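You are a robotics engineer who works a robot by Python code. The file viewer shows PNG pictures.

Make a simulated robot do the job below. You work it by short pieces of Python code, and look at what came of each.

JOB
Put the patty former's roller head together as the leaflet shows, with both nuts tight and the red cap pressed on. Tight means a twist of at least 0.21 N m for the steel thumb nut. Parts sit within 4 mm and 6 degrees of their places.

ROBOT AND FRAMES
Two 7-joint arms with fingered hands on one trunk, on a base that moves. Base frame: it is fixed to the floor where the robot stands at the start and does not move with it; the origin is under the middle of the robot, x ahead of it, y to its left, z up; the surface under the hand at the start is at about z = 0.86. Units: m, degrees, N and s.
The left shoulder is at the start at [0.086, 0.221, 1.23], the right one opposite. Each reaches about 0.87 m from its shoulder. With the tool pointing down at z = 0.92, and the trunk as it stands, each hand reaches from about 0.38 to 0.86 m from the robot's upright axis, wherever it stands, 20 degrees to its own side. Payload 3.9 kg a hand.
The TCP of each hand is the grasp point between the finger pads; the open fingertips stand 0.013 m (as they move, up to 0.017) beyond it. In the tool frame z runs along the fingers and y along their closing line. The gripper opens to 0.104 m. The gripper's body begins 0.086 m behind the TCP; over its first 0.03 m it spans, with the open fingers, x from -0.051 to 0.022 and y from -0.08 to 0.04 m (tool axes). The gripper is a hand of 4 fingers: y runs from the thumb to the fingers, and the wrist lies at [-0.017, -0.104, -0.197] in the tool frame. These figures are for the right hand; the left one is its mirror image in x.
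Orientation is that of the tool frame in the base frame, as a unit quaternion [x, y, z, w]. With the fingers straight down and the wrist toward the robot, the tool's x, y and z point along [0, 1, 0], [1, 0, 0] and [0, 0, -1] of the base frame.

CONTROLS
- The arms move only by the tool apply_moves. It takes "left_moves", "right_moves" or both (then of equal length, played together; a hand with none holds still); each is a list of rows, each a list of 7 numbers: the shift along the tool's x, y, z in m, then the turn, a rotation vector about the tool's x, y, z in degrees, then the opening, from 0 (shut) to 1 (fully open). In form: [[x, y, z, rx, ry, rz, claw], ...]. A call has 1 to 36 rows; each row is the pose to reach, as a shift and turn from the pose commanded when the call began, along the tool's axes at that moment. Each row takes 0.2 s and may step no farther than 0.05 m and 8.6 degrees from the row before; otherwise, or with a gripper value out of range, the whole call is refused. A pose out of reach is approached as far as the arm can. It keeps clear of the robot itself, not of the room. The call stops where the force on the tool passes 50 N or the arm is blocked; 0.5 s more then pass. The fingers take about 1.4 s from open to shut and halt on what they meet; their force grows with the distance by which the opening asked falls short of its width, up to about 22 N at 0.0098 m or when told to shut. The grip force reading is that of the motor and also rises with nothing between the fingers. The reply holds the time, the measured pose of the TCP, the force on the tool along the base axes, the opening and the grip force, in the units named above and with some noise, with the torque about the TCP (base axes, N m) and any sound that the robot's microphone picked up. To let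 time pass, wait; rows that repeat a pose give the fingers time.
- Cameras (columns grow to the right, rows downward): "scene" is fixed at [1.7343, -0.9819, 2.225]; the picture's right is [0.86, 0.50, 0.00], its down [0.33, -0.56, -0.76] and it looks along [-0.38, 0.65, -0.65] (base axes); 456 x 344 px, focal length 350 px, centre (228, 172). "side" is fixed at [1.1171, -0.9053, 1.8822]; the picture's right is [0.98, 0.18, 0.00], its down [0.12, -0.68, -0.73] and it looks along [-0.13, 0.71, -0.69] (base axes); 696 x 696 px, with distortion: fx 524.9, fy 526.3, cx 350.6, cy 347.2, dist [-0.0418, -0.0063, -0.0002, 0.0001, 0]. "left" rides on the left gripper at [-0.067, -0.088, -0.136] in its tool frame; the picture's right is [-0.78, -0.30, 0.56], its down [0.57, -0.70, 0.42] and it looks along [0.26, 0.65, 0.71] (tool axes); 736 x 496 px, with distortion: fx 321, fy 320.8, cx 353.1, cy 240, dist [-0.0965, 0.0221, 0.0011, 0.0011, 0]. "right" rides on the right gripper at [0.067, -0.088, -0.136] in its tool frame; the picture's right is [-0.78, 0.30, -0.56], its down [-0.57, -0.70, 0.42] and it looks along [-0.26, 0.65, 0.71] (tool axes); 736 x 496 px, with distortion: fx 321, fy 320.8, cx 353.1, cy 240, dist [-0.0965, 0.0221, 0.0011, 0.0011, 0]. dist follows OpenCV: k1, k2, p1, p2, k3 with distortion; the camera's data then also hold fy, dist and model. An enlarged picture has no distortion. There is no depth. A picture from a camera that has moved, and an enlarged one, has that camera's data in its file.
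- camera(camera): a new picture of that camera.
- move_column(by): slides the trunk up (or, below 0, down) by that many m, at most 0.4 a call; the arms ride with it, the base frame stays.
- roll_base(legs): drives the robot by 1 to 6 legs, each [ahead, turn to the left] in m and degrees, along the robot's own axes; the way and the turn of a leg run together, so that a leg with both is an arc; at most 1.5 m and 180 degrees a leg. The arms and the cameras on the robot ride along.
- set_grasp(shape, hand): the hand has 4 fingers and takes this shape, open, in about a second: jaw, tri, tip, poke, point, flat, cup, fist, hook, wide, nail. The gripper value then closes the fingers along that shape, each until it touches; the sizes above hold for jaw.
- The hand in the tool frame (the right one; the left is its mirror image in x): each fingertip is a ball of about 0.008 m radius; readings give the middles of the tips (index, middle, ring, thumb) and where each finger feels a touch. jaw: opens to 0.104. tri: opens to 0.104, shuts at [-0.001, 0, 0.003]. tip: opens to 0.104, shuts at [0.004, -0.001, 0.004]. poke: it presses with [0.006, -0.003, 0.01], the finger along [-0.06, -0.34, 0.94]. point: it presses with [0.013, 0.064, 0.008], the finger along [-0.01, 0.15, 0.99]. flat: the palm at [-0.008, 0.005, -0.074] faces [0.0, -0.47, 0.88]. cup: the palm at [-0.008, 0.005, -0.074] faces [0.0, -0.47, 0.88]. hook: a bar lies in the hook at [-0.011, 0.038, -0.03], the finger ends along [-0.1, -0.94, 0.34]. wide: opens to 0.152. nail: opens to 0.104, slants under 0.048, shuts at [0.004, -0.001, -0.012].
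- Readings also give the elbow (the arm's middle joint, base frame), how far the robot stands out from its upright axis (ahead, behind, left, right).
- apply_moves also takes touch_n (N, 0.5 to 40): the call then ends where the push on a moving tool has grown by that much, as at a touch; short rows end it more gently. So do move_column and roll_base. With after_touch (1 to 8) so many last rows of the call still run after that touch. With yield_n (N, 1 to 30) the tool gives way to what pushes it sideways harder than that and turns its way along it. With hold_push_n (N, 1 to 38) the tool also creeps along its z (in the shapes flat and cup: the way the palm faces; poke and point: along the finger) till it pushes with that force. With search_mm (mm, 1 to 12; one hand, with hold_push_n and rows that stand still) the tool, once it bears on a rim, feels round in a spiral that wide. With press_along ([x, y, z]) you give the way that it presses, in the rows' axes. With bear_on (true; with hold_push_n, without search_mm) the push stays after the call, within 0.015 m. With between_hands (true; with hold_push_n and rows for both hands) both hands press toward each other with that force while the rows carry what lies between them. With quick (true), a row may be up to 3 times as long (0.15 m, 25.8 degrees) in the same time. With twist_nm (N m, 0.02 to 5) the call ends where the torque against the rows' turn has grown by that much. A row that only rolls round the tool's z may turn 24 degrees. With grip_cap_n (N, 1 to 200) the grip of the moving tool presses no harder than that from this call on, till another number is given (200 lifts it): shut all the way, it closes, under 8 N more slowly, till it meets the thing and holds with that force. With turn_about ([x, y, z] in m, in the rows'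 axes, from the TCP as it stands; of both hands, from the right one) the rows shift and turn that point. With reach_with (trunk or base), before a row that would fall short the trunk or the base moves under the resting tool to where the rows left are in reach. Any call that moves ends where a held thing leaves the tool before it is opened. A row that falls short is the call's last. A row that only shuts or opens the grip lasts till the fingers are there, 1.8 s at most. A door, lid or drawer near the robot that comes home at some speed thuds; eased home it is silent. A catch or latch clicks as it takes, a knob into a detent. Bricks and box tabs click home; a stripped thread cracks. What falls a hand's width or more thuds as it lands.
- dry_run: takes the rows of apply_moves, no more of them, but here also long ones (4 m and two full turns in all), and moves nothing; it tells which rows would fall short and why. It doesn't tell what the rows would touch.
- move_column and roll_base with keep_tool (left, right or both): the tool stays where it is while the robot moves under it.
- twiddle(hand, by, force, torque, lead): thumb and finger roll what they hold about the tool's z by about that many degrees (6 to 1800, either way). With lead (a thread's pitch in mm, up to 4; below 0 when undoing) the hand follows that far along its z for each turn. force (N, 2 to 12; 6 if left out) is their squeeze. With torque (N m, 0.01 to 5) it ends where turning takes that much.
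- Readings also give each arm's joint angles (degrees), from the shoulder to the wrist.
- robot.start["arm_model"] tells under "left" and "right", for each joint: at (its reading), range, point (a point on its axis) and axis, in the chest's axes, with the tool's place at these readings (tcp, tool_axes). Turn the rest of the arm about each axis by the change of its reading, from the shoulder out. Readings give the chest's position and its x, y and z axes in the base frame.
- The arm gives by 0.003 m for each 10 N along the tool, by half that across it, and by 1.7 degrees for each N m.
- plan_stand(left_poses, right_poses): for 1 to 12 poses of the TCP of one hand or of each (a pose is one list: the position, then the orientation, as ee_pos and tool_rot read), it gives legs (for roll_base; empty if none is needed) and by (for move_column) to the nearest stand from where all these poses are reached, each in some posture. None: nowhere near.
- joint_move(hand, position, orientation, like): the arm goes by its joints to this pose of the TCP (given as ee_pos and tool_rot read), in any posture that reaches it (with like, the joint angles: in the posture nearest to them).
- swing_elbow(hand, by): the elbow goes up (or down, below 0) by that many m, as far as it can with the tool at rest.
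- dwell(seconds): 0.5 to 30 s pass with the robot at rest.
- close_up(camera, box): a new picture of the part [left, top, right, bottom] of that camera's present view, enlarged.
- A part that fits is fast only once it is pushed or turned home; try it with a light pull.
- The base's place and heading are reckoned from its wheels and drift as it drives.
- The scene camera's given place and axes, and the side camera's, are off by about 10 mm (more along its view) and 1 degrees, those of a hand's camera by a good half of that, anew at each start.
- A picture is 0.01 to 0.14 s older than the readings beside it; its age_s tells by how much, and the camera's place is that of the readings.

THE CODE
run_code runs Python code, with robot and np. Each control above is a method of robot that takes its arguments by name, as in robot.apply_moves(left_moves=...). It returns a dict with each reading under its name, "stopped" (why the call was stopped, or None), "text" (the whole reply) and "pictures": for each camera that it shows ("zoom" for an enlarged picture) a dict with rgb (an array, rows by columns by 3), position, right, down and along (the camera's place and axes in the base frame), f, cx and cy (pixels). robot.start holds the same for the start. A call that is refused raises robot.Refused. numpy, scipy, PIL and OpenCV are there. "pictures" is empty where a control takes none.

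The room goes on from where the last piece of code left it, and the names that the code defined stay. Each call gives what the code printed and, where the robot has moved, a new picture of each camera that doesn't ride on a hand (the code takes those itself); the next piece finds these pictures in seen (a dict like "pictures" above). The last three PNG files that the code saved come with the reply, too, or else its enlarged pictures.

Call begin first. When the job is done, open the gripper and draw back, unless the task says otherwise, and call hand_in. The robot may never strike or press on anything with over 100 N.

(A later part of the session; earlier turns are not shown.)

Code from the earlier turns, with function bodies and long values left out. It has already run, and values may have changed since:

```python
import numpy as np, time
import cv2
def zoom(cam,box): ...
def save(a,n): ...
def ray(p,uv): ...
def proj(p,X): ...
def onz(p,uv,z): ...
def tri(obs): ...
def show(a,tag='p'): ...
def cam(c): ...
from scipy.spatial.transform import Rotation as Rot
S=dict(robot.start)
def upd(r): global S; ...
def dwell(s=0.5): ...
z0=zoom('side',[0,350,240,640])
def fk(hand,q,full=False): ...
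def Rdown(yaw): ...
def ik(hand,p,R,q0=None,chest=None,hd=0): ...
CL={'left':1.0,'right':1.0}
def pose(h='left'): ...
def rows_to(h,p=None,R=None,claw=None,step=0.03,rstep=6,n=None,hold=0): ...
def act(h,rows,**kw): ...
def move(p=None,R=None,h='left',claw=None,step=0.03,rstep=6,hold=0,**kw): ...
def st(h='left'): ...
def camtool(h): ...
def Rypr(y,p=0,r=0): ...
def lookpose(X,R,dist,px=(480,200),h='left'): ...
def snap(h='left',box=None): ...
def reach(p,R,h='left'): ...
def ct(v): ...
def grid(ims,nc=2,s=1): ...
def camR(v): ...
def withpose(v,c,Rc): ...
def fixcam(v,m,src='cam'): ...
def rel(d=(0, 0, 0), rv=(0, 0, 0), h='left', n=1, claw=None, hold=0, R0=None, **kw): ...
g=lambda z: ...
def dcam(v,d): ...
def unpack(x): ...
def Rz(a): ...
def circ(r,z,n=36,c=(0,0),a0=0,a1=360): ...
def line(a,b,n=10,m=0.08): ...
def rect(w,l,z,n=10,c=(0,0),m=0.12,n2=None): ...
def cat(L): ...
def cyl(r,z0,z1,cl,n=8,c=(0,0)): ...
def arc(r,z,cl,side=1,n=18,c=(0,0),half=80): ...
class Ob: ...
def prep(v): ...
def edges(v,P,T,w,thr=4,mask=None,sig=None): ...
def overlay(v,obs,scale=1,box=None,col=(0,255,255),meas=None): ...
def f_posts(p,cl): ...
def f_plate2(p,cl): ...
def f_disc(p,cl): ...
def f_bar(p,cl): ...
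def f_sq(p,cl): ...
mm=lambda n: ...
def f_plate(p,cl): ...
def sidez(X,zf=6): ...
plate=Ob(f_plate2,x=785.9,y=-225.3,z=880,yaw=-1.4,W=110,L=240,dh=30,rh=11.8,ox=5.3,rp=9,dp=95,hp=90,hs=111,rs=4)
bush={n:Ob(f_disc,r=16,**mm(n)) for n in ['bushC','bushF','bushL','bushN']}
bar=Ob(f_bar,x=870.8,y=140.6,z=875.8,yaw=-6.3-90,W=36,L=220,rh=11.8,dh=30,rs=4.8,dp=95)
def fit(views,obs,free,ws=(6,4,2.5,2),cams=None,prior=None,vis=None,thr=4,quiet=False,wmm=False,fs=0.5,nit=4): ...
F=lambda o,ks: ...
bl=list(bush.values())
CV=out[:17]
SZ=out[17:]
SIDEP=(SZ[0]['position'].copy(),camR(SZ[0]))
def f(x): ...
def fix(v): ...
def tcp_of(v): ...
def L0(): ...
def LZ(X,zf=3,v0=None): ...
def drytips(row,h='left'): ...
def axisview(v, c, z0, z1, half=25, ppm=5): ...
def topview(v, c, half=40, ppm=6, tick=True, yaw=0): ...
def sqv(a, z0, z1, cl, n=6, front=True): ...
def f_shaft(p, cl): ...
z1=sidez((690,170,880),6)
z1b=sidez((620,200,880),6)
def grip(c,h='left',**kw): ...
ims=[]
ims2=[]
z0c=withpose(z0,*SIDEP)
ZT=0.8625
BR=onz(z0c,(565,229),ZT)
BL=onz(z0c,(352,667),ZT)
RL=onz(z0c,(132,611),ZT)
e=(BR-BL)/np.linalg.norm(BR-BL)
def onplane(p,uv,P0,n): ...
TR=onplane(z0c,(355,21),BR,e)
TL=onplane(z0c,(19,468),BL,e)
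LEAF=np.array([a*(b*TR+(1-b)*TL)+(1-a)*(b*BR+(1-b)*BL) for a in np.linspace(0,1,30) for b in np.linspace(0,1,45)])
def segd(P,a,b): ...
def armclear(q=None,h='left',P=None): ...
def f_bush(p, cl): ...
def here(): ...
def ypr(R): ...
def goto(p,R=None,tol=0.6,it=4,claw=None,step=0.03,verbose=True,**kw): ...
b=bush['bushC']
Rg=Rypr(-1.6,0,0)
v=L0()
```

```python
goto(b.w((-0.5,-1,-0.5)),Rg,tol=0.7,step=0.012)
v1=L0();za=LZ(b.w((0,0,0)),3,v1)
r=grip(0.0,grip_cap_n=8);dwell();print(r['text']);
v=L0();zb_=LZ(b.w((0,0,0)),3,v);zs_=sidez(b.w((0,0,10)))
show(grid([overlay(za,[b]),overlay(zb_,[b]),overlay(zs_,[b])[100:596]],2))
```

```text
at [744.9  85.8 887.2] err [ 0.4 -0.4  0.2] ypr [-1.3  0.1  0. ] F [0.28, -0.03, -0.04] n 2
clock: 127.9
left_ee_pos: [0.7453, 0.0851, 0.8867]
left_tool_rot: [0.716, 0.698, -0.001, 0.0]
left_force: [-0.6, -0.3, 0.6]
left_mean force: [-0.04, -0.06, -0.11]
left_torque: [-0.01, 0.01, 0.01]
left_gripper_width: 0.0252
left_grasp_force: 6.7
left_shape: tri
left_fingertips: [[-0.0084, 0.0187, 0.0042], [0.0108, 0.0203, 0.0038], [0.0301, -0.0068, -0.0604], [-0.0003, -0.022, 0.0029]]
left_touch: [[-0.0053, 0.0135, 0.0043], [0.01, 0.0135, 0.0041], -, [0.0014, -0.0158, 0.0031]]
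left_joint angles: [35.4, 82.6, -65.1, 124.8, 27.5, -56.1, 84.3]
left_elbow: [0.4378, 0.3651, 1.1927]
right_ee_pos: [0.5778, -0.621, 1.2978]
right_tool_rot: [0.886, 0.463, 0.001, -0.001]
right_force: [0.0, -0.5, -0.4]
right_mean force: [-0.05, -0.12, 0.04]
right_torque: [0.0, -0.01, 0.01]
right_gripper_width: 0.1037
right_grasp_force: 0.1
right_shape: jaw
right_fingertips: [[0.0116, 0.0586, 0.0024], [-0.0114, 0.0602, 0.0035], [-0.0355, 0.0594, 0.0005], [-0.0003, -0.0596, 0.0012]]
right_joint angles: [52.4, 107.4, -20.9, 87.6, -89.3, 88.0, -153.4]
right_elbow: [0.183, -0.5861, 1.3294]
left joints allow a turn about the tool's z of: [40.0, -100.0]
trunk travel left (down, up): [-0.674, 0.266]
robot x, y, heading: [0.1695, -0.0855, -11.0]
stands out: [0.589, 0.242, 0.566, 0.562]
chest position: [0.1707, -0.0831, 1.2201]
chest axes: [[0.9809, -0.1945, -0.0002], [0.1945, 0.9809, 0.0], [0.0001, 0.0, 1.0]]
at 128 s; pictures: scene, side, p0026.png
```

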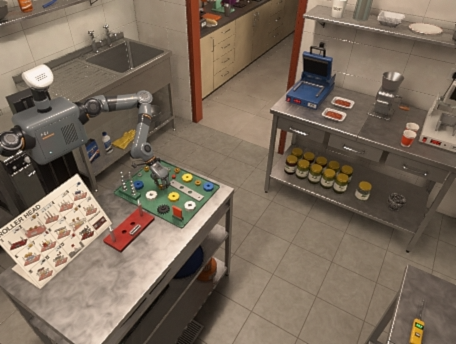

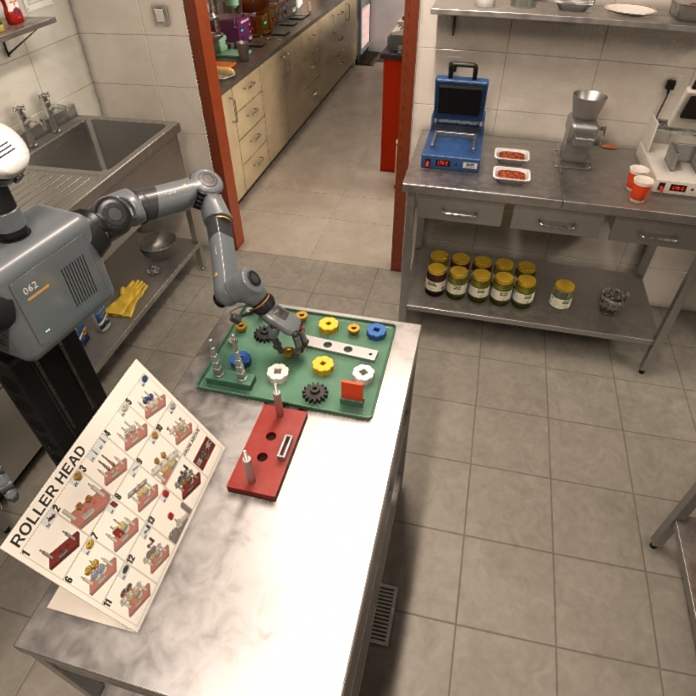

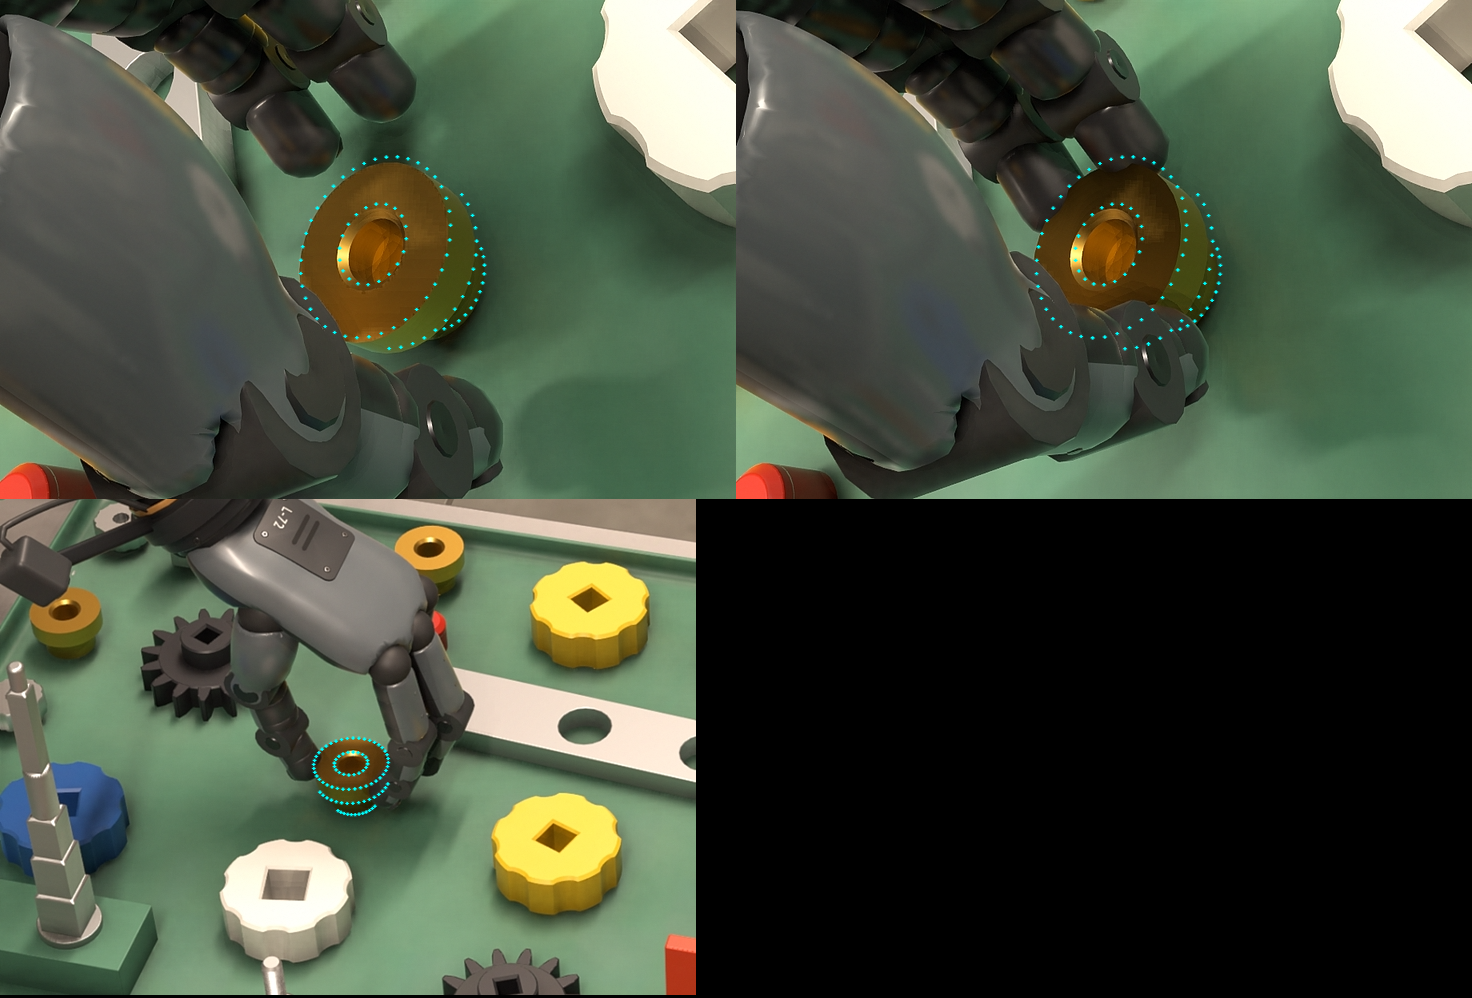

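```python
SHP=np.array([[x/1000,y/1000,z/1000] for x,y,zt in [(655.4,-35.1,1038),(590.4,-33.2,1009)] for z in np.arange(zt,900,-10.) ])
def clr(): 
    a=armclear();b=armclear(P=SHP);print('leaflet',a['fore'],a['wrist'],a['cam'],'shafts',b['fore'],b['wrist'],b['cam'],'elbow',a['elbow'])
def up(z,step=0.02):
    t=pose()[0];d=z/1000-t[2];return rel((0,0,d),n=int(np.ceil(abs(d)/step)))
rel((0,0,0.02),n=3);up(1060);st()
hM=plate.w((0,-30,0));hP=plate.w((0,30,0))
move(np.r_[hM[:2]/1000,1.06],Rg);clr()
move(np.r_[hM[:2]/1000,0.97],Rg,step=0.02);dwell();clr();st()
v=L0();show(grid([overlay(v,[plate]),sidez(hM+[0,0,60],4)['rgb']],2))
```

```text
left p [0.7455 0.0864 1.0598] ypr [-1.46  0.08 -0.08] F [0.2, -0.7, -0.8] T [-0.02, 0.02, 0.03] w 0.0253 g 7.9 q [51.2, 97.6, -53.2, 135.4, 59.2, -65.0, 73.3]
leaflet 0.188 0.196 0.176 shafts 0.192 0.3 0.3 elbow [0.59 0.1  1.21]
leaflet 0.144 0.147 0.131 shafts 0.136 0.239 0.239 elbow [0.59 0.1  1.18]
left p [ 0.7852 -0.255   0.9685] ypr [-1.46  0.08 -0.08] F [0.2, 0.1, -1.4] T [0.01, -0.01, -0.01] w 0.0251 g 8.0 q [74.5, 27.8, -76.7, 89.2, 41.5, -81.8, 90.5]
at 136 s; pictures: scene, side, p0027.png
```

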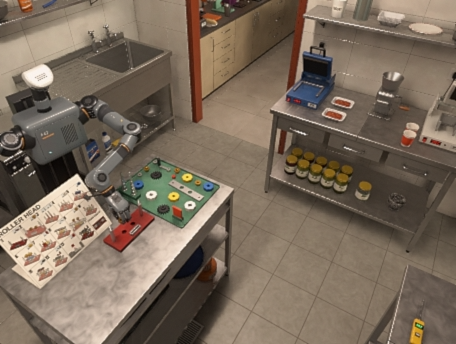

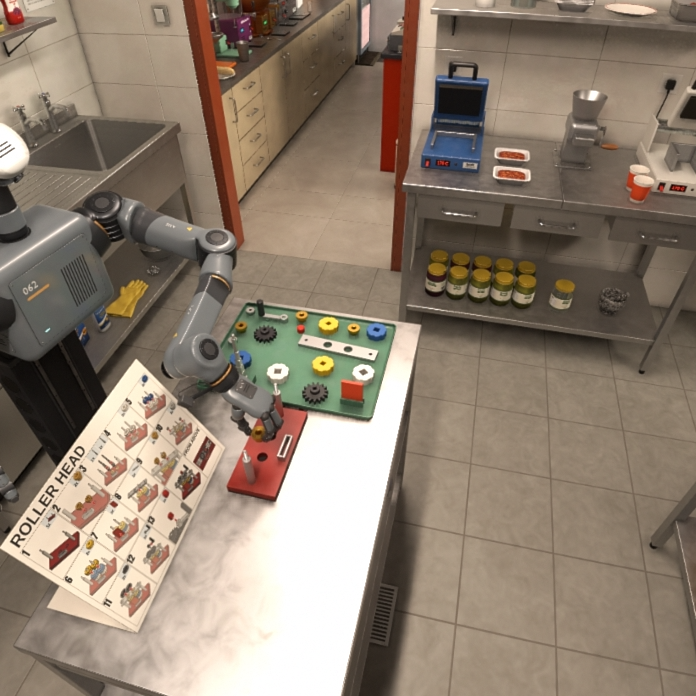

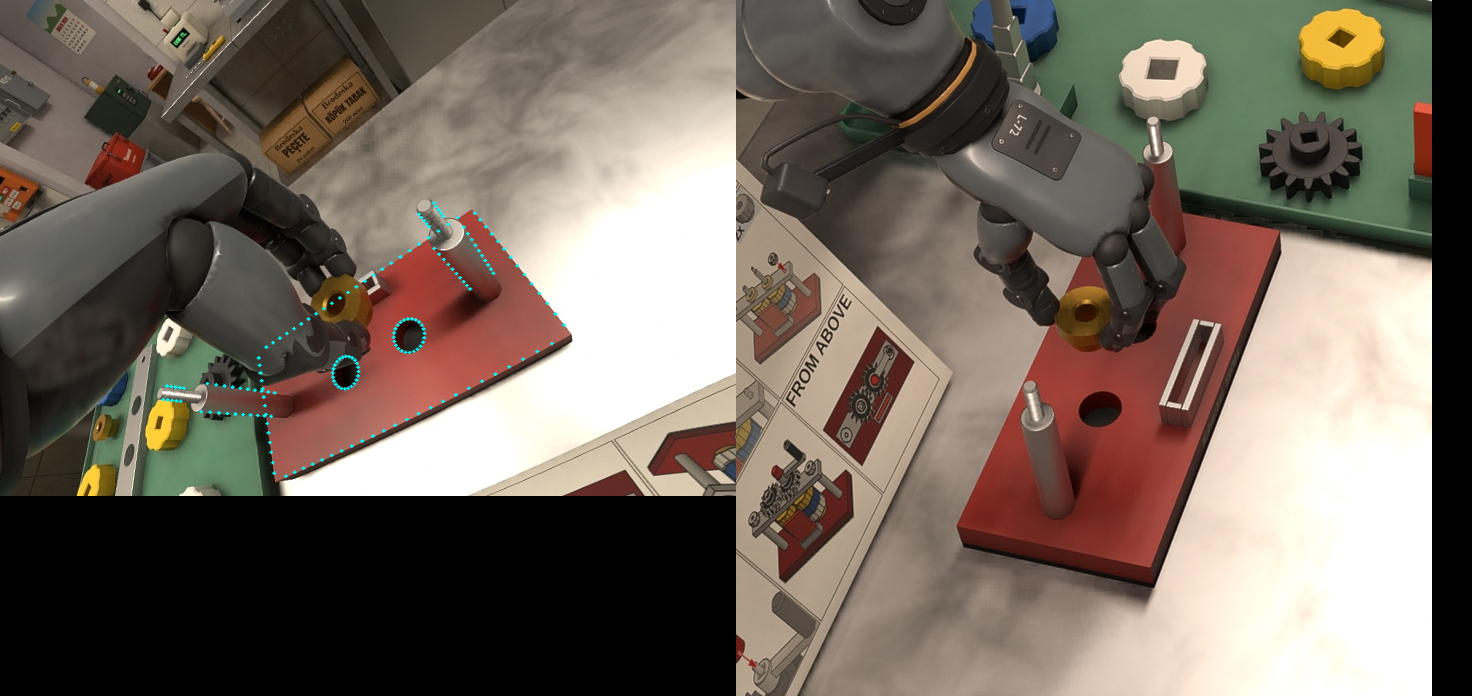

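```python
zq=SZ[0]
for a,b_ in [((441,323),(CV[9],(1197-736,199))),((479,328),(CV[9],(1214-736,198)))]: pass
c1=tri([(zq,(400,431)),(CV[9],(1214-736,198))])*1000; c2=tri([(zq,(479,328)),(CV[9],(1197-736,254))])*1000
t,R=plate.T();print(R.T@(c1-t),R.T@(c2-t))
def f_slot(p,cl): return [rect(p['W'],p['L'],0,5,n2=14),rect(p['w'],p['l'],0,4,n2=14)]
cc=(c1+c2)/2
slot=Ob(f_slot,x=cc[0],y=cc[1],z=cc[2],yaw=-1.58,W=19,L=61,w=9,l=51)
fit([zq,CV[8],CV[9],CV[10],CV[11]],[slot],F(slot,'x y z W L w l'),ws=(1.5,1,0.7,0.5),wmm=True);print(R.T@(slot.w((0,0,0))-t))
r=upd(robot.swing_elbow(hand='left',by=0.08));print(r['stopped']);dwell();clr();st()
class Held:
    def __init__(s,ob,t,Rt): s.ob=ob; s.set(t,Rt)
    def set(s,t,Rt): a,B=s.ob.T(); s.d=Rt.T@(a-t); s.Q=Rt.T@B
    def put(s,t,Rt):
        a=t+Rt@s.d;B=Rt@s.Q;z=B[:,2];ax=np.cross([0,0,1],z);n=np.linalg.norm(ax);rv=ax/max(n,1e-9)*np.arctan2(n,z[2])
        Y=Rot.from_rotvec(rv).as_matrix().T@B
        s.ob.p.update(x=a[0],y=a[1],z=a[2],tx=np.degrees(rv[0]),ty=np.degrees(rv[1]),yaw=np.degrees(np.arctan2(Y[1,0],Y[0,0])))
def handmask(v):
    m=np.zeros(v['rgb'].shape[:2],np.uint8)
    t,Rt=tcp_of(v);tips=np.array(S['left_fingertips'])*1000
    cv2.fillPoly(m,[np.array([(0,222),(130,175),(225,147),(270,168),(300,260),(320,330),(310,375),(250,385),(170,325),(60,430),(25,495),(0,495)])],1)
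    for k in range(4):
        q=proj(v,(t+Rt@tips[k])/1000)[0];a=(250,200) if k<3 else (270,345)
        cv2.line(m,a,(int(q[0]),int(q[1])),1,52 if k<3 else 66)
    return m>0
def locate(stat,quiet=True):
    v=L0();v['mask']=handmask(v)
    o=fit([v],stat,[],cams=[([0],0.5,0.06)],ws=(3.5,2.5,1.5),quiet=quiet)[0]
    return o
def measure(H,stat,keys='x y z tx ty',zf=4,at=(0,0,-8),ws=(2,1.3,0.8,0.5),side=True,disp=True,prior=None,quiet=False):
    v=locate(stat);t,Rt=tcp_of(v);H.put(t,Rt);ob=H.ob;c=ob.w(at)
    vs=[LZ(c,zf,v)]+([sidez(c)] if side else [])
    vs=fit(vs,[ob],F(ob,keys),ws=ws,wmm=True,prior=prior or dict(x=2,y=2,z=2,tx=3,ty=3,yaw=4),quiet=quiet,fs=0.7)
    H.set(t,Rt)
    if disp:
        ims=[overlay(vs[0],[ob]+stat)]
        if side: ims.append(overlay(vs[1],[ob]+stat,2,(164,224,532,472)))
        show(grid(ims,2))
    H.v=v;H.t=t;H.Rt=Rt;H.vs=vs
    return t,Rt
t,Rt=tcp_of(v1);H=Held(bush['bushC'],t,Rt)
measure(H,[plate]);print(H.d,H.ob.w((0,0,-22))-hM)
```

```text
[ 36.5223 -29.1691  16.2857] [54.7454 32.2925 16.3122]
x=832.09(0.03) y=-225.32(0.07) z=900.03(0.06) W=17.10(0.07) L=58.37(0.14) w=9.70(0.08) l=52.38(0.23)
  med px 0.13 [(0, 69, 74), (1, 70, 74), (2, 71, 74), (3, 72, 74), (4, 70, 74)]
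[45.9873  1.4841 17.6204]
None
leaflet 0.148 0.148 0.132 shafts 0.172 0.238 0.238 elbow [0.59 0.1  1.25]
left p [ 0.7857 -0.2549  0.9688] ypr [-1.46  0.08 -0.08] F [-0.1, 0.1, -0.5] T [-0.01, 0.03, -0.01] w 0.0251 g 7.6 q [89.0, 31.0, -93.2, 91.0, 53.8, -71.8, 99.6]
x=786.84(0.05) y=-251.84(0.05) z=969.13(0.08) tx=-0.41(0.21) ty=0.63(0.23)
  med px 0.35 [(0, 38, 88), (1, 55, 88)]
[ 2.0298  0.5221 -0.2943] [ 1.3494  3.5181 64.7288]
at 138 s; pictures: scene, side, p0028.png
```

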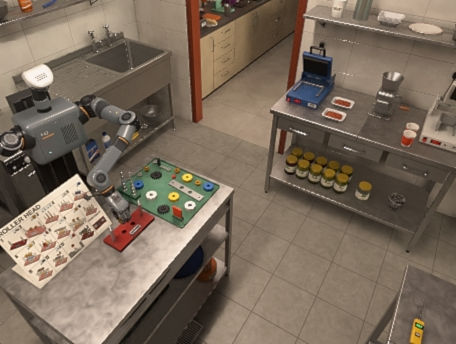

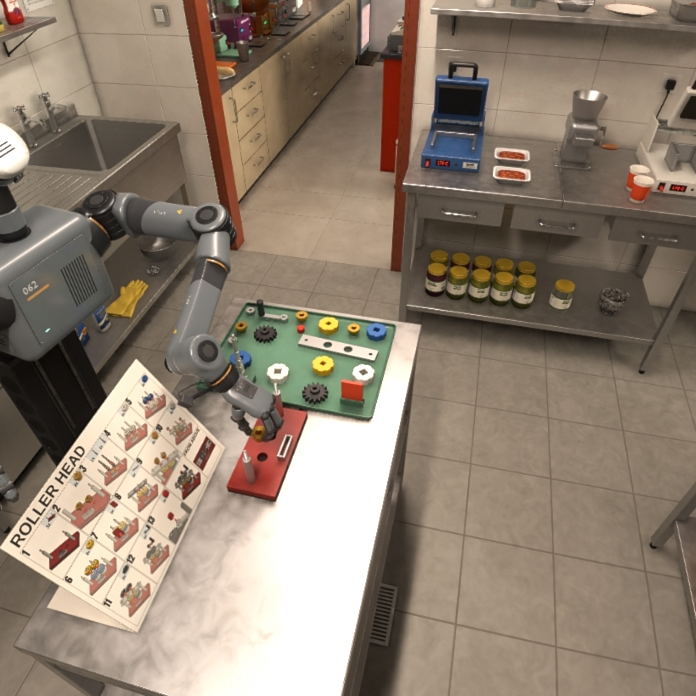

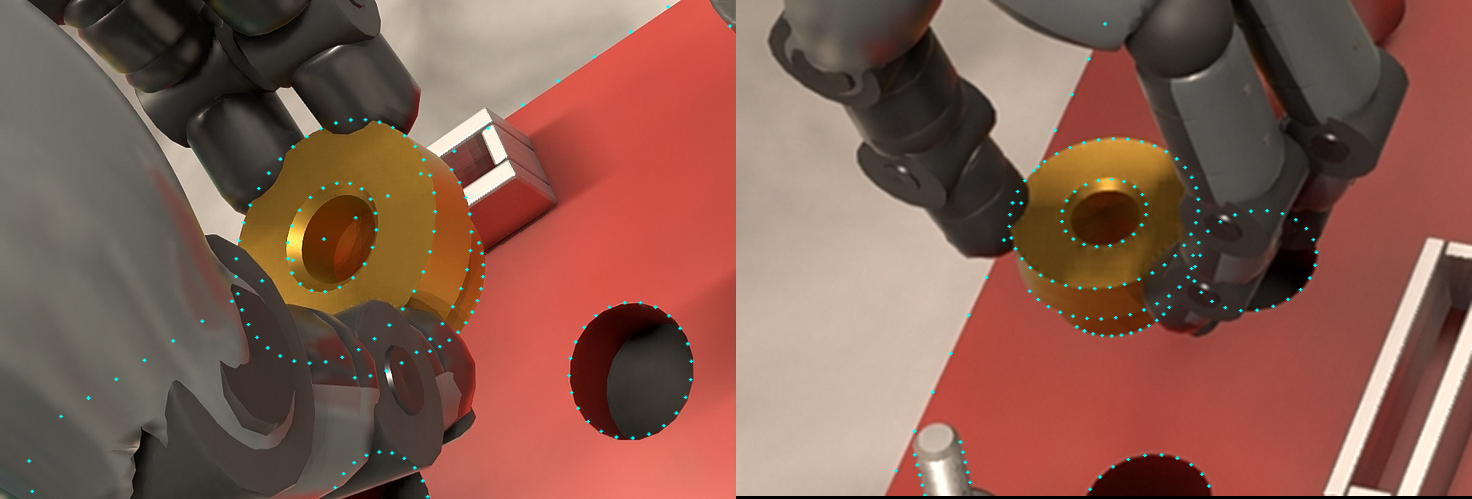

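```python
def align(H,pt,target,stat,tol=0.35,tolz=1.0,it=5,yaw=None,level=True,gain=1.0,refit=True,ysym=90,**kw):
    target=np.array(target,float)
    for k in range(it+1):
        if refit: t,Rt=measure(H,stat,disp=False,quiet=True,**kw)
        else: t,Rt=tcp_of(locate(stat));H.put(t,Rt)
        ob=H.ob;q=ob.w(pt);e=target-q
        rv=np.array([-ob.p['tx'],-ob.p['ty'],0.]) if level else np.zeros(3)
        if yaw is not None: rv[2]=(yaw-ob.p['yaw']+ysym/2)%ysym-ysym/2
        print(f'  {k} err',e.round(2),'rot',rv.round(2),'F',S.get('left_mean force'))
        if np.linalg.norm(rv[:2])<0.8: rv[:2]=0
        if abs(rv[2])<0.5: rv[2]=0
        if (np.linalg.norm(e[:2])<tol and abs(e[2])<tolz and not rv.any()) or k==it: break
        if abs(e[2])<tolz: e[2]=0
        d=gain*e+(q-t)-Rot.from_rotvec(np.radians(rv)).apply(q-t)
        n=int(max(1,np.ceil(np.linalg.norm(d)/10),np.ceil(np.linalg.norm(rv)/4)))
        r=rel(d/1000,rv,n=n,R0=Rt);dwell()
        if r['stopped']: break
    return e
def disp(H,stat=[]):
    ims=[overlay(H.vs[0],[H.ob]+stat)]
    if len(H.vs)>1: ims.append(overlay(H.vs[1],[H.ob]+stat,2,(164,224,532,472)))
    show(grid(ims,2))
align(H,(0,0,-22),hM+[0,0,25],[plate],tol=2,tolz=3,it=1);clr()
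align(H,(0,0,-22),hM+[0,0,3],[plate]);clr();disp(H,[plate])
```

```text
0 err [ -1.3   -3.5  -39.76] rot [ 0.33 -0.78  0.  ] F [0.15, -0.28, -0.92]
  1 err [0.43 0.33 0.16] rot [0.37 0.11 0.  ] F [0.03, -0.13, -1.24]
leaflet 0.123 0.123 0.108 shafts 0.145 0.221 0.221 elbow [0.59 0.09 1.23]
  0 err [  0.45   0.36 -21.84] rot [0.38 0.1  0.  ] F [0.03, -0.13, -1.24]
  1 err [ 0.1   1.92 -0.9 ] rot [0.36 0.27 0.  ] F [-0.15, -0.12, -0.74]
  2 err [ 0.06 -0.09 -0.34] rot [0.43 0.33 0.  ] F [-0.12, -0.27, -0.93]
leaflet 0.112 0.112 0.097 shafts 0.13 0.214 0.214 elbow [0.59 0.08 1.22]
at 142 s; pictures: scene, side, p0029.png
```

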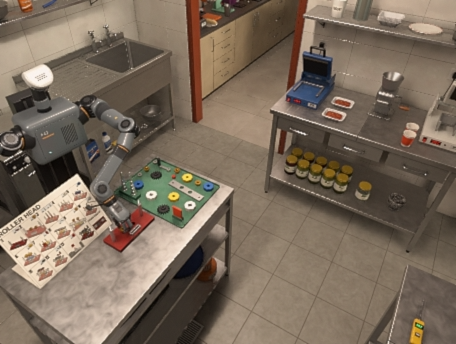

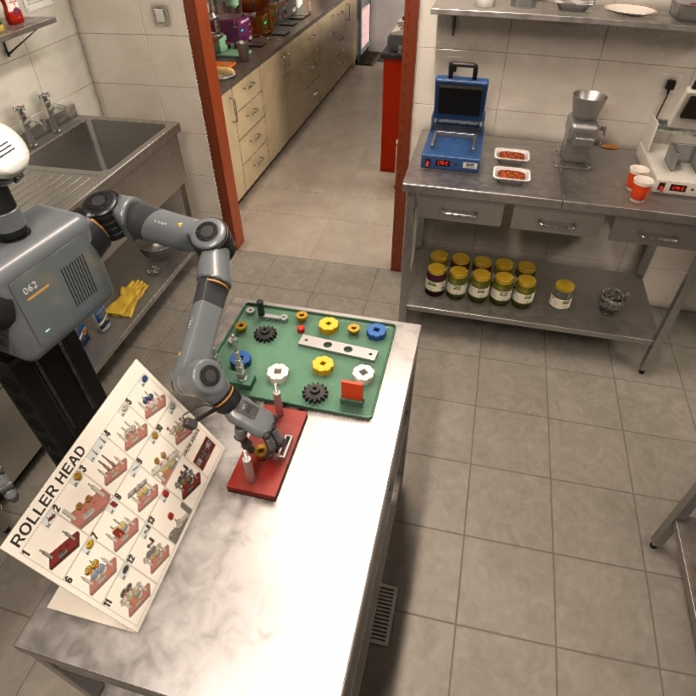

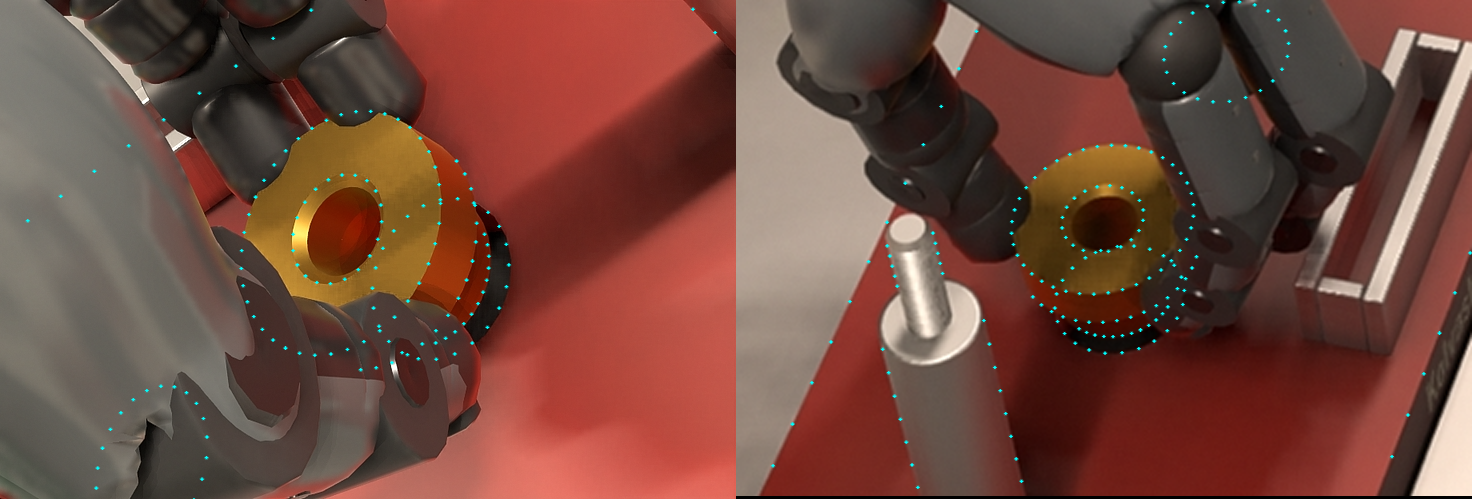

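```python
def down(mm_,touch=4,step=2.0,**kw):
    r=rel((0,0,-mm_/1000),n=int(np.ceil(abs(mm_)/step)),touch_n=touch,**kw);dwell();return r
r=down(12,4)
measure(H,[plate],quiet=True);print(H.ob.w((0,0,-22))-hM,H.ob.p['tx'],H.ob.p['ty'],S['left_mean force'],S.get('left_touch'))
```

```text
STOPPED: stopped in row 5 (left hand): the force on the tool changed by as much as was asked; the commanded pose now lies on the row's line, as far along as the tool got
[ 0.021   0.3242 -2.3927] 0.2956896971688457 -0.5585053237929388 [-0.89, -0.11, 0.75] [[-0.0058, 0.0129, 0.0043], [0.0094, 0.014, 0.0038], None, [0.0019, -0.017, 0.0028]]
at 144 s; pictures: scene, side, p0030.png
```

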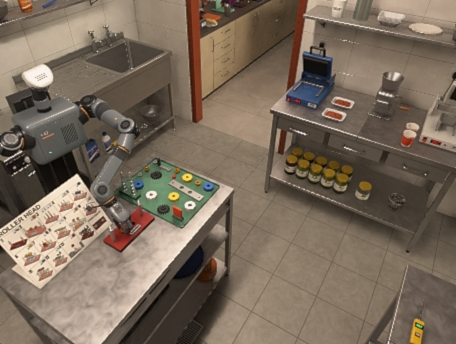

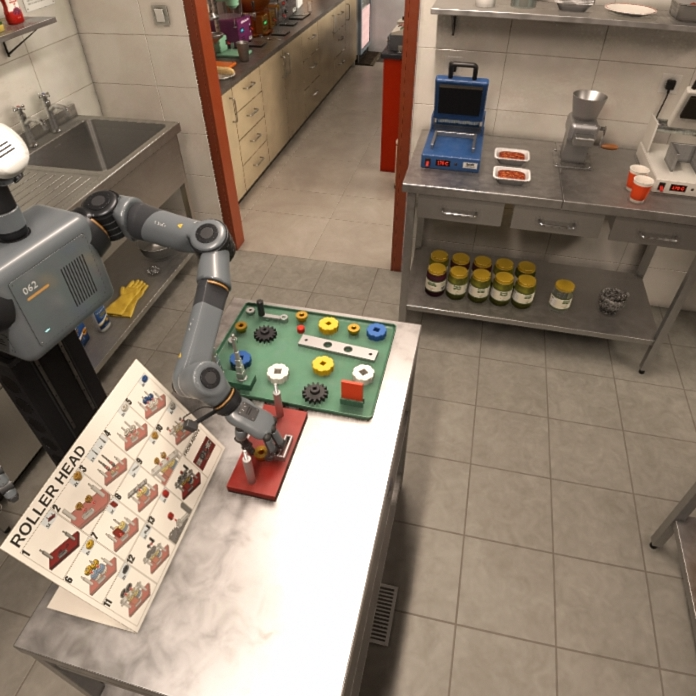

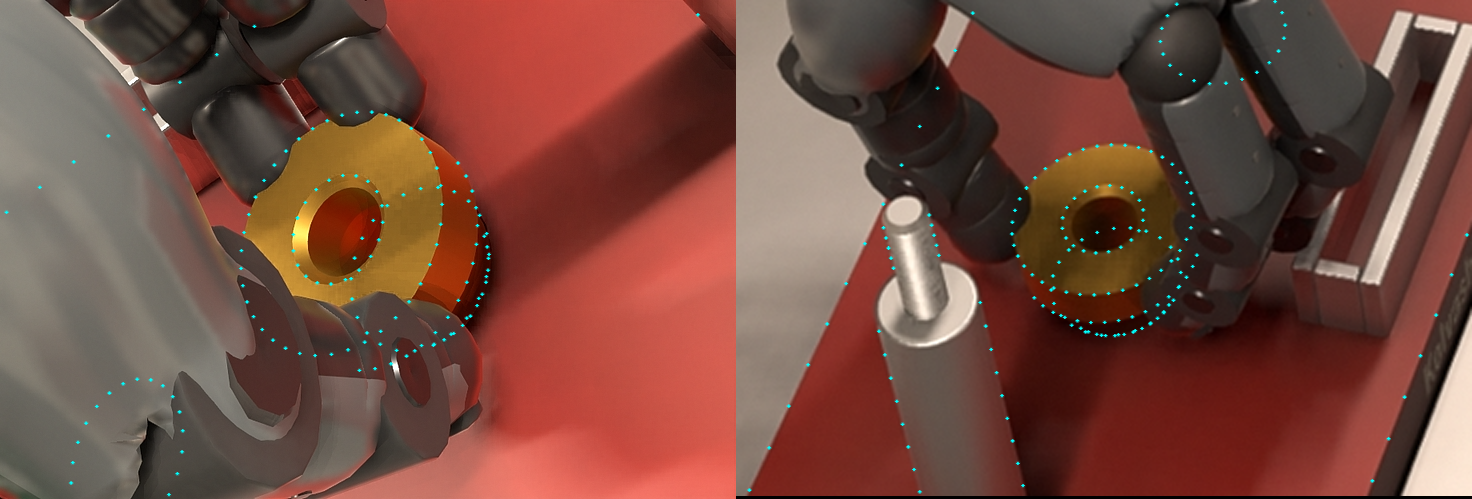

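```python
r=down(7,6,1.5)
measure(H,[plate],quiet=True);print(H.ob.w((0,0,-22))-hM,H.ob.p['tx'],H.ob.p['ty'],S['left_mean force'],S.get('left_touch'))
```

```text
STOPPED: stopped in row 5 (left hand): the force on the tool changed by as much as was asked; the commanded pose now lies on the row's line, as far along as the tool got
[-0.5812  0.5228 -2.7819] 0.14643801074096546 -1.0091743958680728 [-0.53, 0.76, 1.19] [[-0.0062, 0.0129, 0.0033], [0.01, 0.0141, 0.0038], None, [0.0015, -0.0168, 0.0032]]
at 146 s; pictures: scene, side, p0031.png
```

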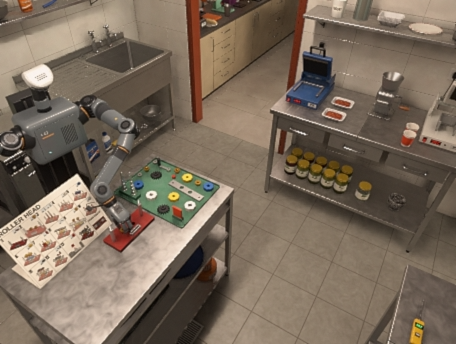

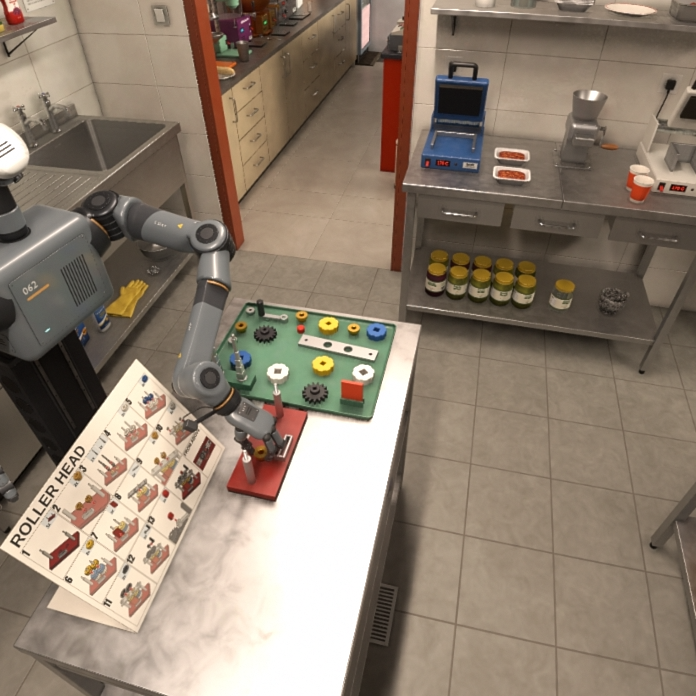

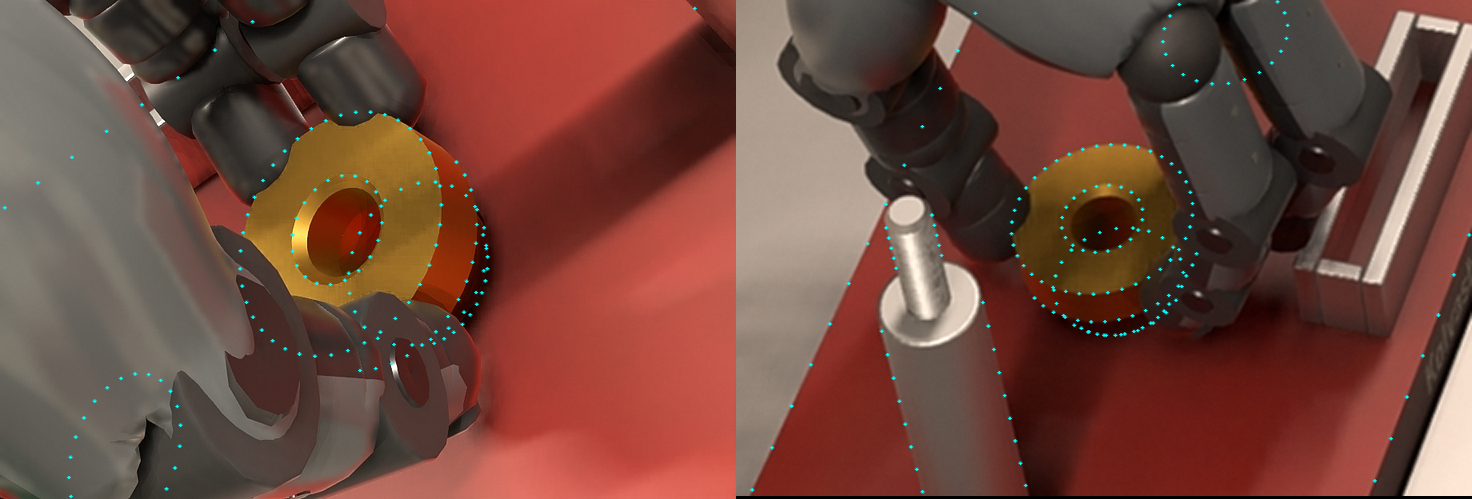

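```python
pl2=plate.copy();zq=sidez((790,-225,910),5.2)
fit([zq],[pl2],F(pl2,'x y yaw'),ws=(2.5,2,1.5));print(plate)
rel((0,0,-0.0015));
TT=[]
for i in range(4): dwell();TT.append(np.r_[S['left_mean force'],S['left_torque']])
print(np.mean(TT,0),S['left_fingertips'],S['left_touch']);st()
sc=zoom('scene',[90,190,166,247])
show(grid([zq['rgb'],cv2.resize(sc['rgb'],None,fx=1.6,fy=1.6),cam('left')['rgb']],2))
```

```text
x=786.13(0.03) y=-225.56(0.04) yaw=-1.57(0.02)
  med px 0.12 [(0, 132, 184)]
yaw=-1.58 tx=0.00 ty=0.00 x=786.08 y=-225.53 z=882.41 W=111.80 L=239.76 dh=30.01 rh=12.26 ox=5.95 rp=8.91 dp=94.98 hp=90.00 hs=111.00 rs=3.95
[-2.085  -0.1225  3.1525  0.055  -0.1525  0.0275] [[-0.0079, 0.0187, 0.0042], [0.0107, 0.0194, 0.0036], [0.0298, -0.0046, -0.0645], [0.0007, -0.0232, 0.0032]] [[-0.0061, 0.0132, 0.005], [0.0098, 0.0146, 0.0021], None, [0.0002, -0.0168, 0.0029]]
left p [ 0.7855 -0.2569  0.9004] ypr [-1.46 -1.3   0.02] F [-1.7, 0.0, 3.5] T [0.04, -0.14, 0.03] w 0.0249 g 7.6 q [83.8, 26.2, -98.0, 85.9, 46.5, -67.7, 104.2]
at 149 s; pictures: scene, side, p0032.png
```

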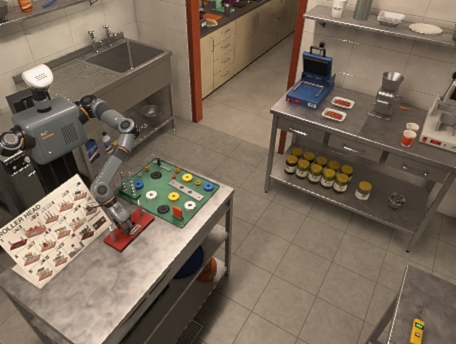

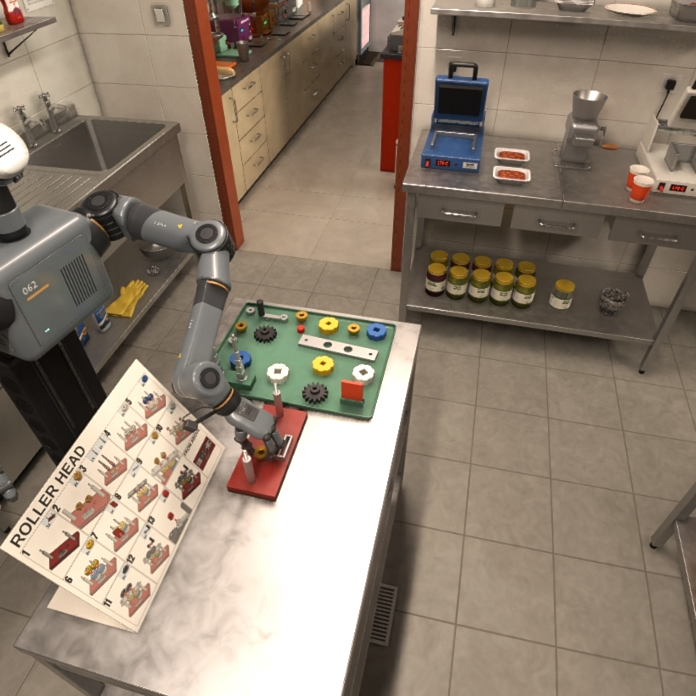

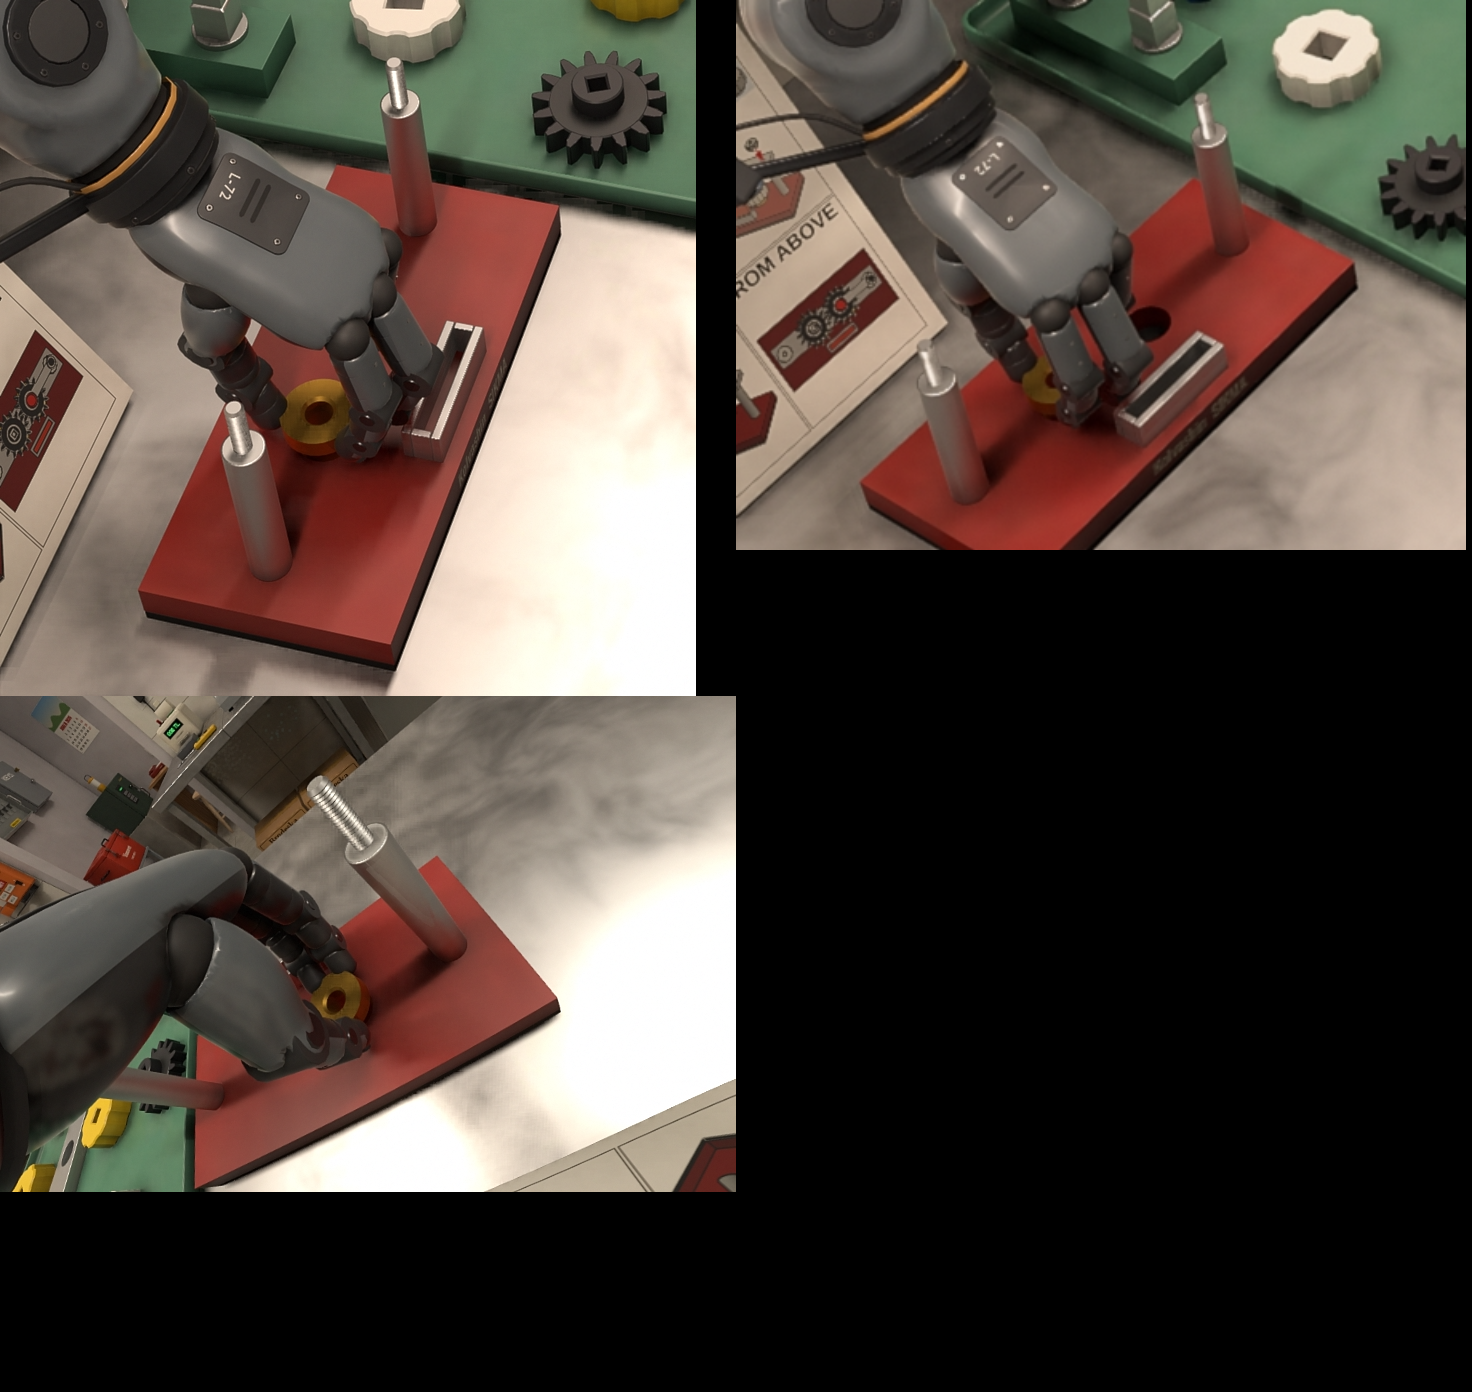

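```python
rel((0,0,0.0025));dwell();print(S['left_mean force']);measure(H,[plate],quiet=True,disp=False);print(H.ob.w((0,0,-22))-hM)
r=grip(0.31);dwell();print(r['text'][:200]);st()
rel((0,0,0.03),n=4);dwell()
def check(ob,stat,keys='x y z tx ty',at=(0,0,0),ws=(2.5,1.5,0.8,0.5),zf=4,dispit=True):
    v=locate(stat);c=ob.w(at);vs=[LZ(c,zf,v),sidez(c)]
    fit(vs,[ob],F(ob,keys),ws=ws,wmm=True,prior=dict(x=2,y=2,z=3,tx=3,ty=3,yaw=8),fs=0.7)
    if dispit: show(grid([overlay(vs[0],[ob]),overlay(vs[1],[ob],2,(164,224,532,472))],2))
    return vs
bM=bush['bushC'];bM.p.update(x=hM[0],y=hM[1],z=hM[2]+9,tx=0,ty=0,stem=0)
check(bM,[plate]);print(bM.w((0,0,0))-hM)
```

```text
[-1.14, -0.26, -0.98]
[ 0.2642  0.4298 -2.0433]
clock: 150.7
left_ee_pos: [0.7859, -0.2572, 0.9024]
left_tool_rot: [0.715, 0.699, 0.007, 0.006]
left_force: [-0.9, -0.8, -0.1]
left_mean force: [-0.88, -0.12, 0.09]
left_torque: [0.02, -0.05, 0.0]
lef
left p [ 0.7857 -0.2573  0.9024] ypr [-1.3  -1.05  0.09] F [-0.4, -0.5, 1.3] T [-0.04, -0.04, 0.0] w 0.0312 g 0.0 q [83.9, 26.3, -97.7, 86.0, 47.0, -67.8, 103.8]
x=784.99(0.03) y=-254.93(0.04) z=891.18(0.06) tx=-0.20(0.25) ty=0.28(0.21)
  med px 0.29 [(0, 53, 76), (1, 68, 76)]
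[-0.2618  0.5914  8.7683]
at 153 s; pictures: scene, side, p0033.png
```

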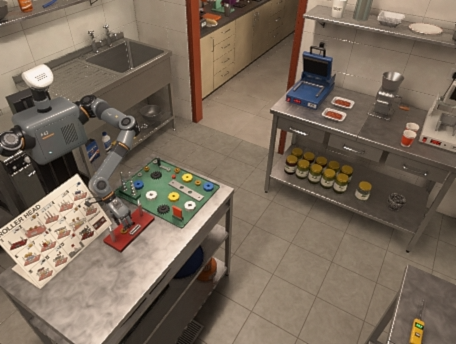

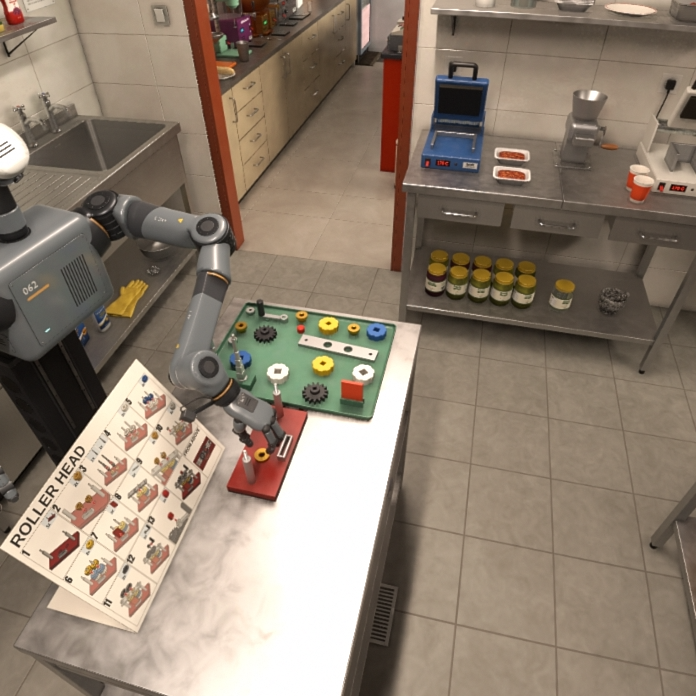

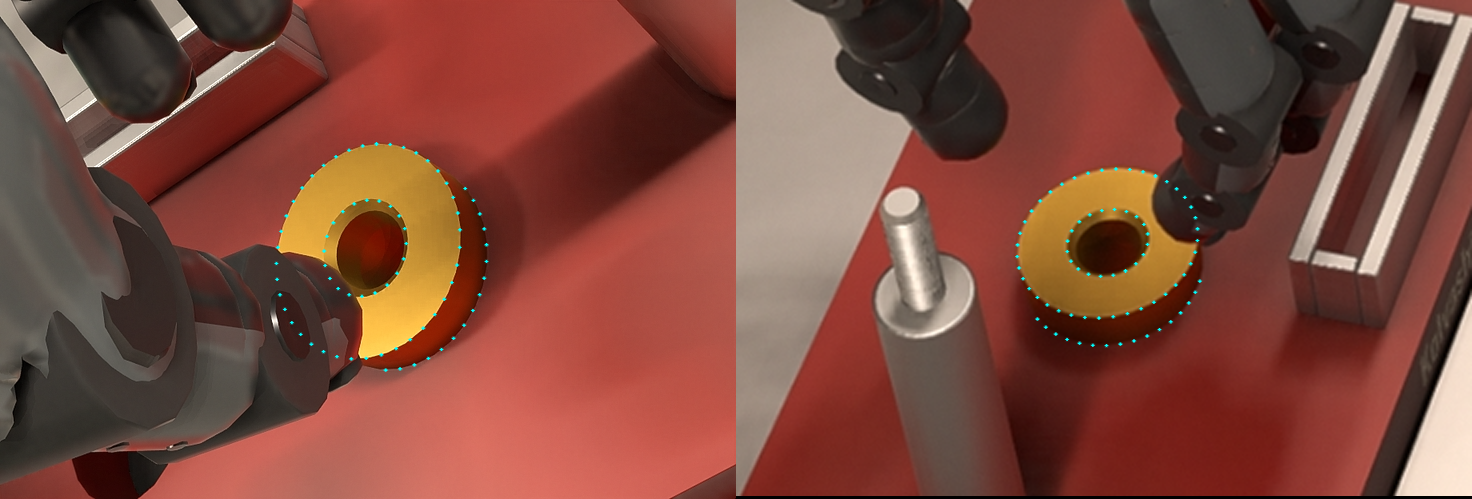

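```python
up(1070)
b=bush['bushL'];Rg2=Rypr(-25,-3,0)
move(np.r_[b.w((0,0,0))[:2]/1000,1.06],Rg2);grip(0.44)
goto(b.w((0,0,70)),Rg2,tol=3);
hub=tri([(CV[0],(563,368)),(CV[16],(533,1404-992)),(SZ[1],(1138-736,263))])*1000;htop=tri([(CV[0],(679,414)),(SZ[1],(1017-736,183))])*1000;print(hub,htop)
v=locate([bar,bush['bushF'],b],quiet=False);show(overlay(v,[bar,b]))
```

```text
at [739.6 243.8 958.6] err [-0.6 -1.4 -0.7] ypr [-24.9  -3.1   0.2] F [-0.29, 0.0, -0.02] n 2
[687.7274 229.1052 881.2653] [618.4417 229.898  930.3123]

  cam 0 [-0.62 -0.64 -0.31 -0.03  0.05 -0.03]
  med px 0.13 [(0, 120, 120), (0, 76, 88)]
at 162 s; pictures: scene, side, p0034.png
```

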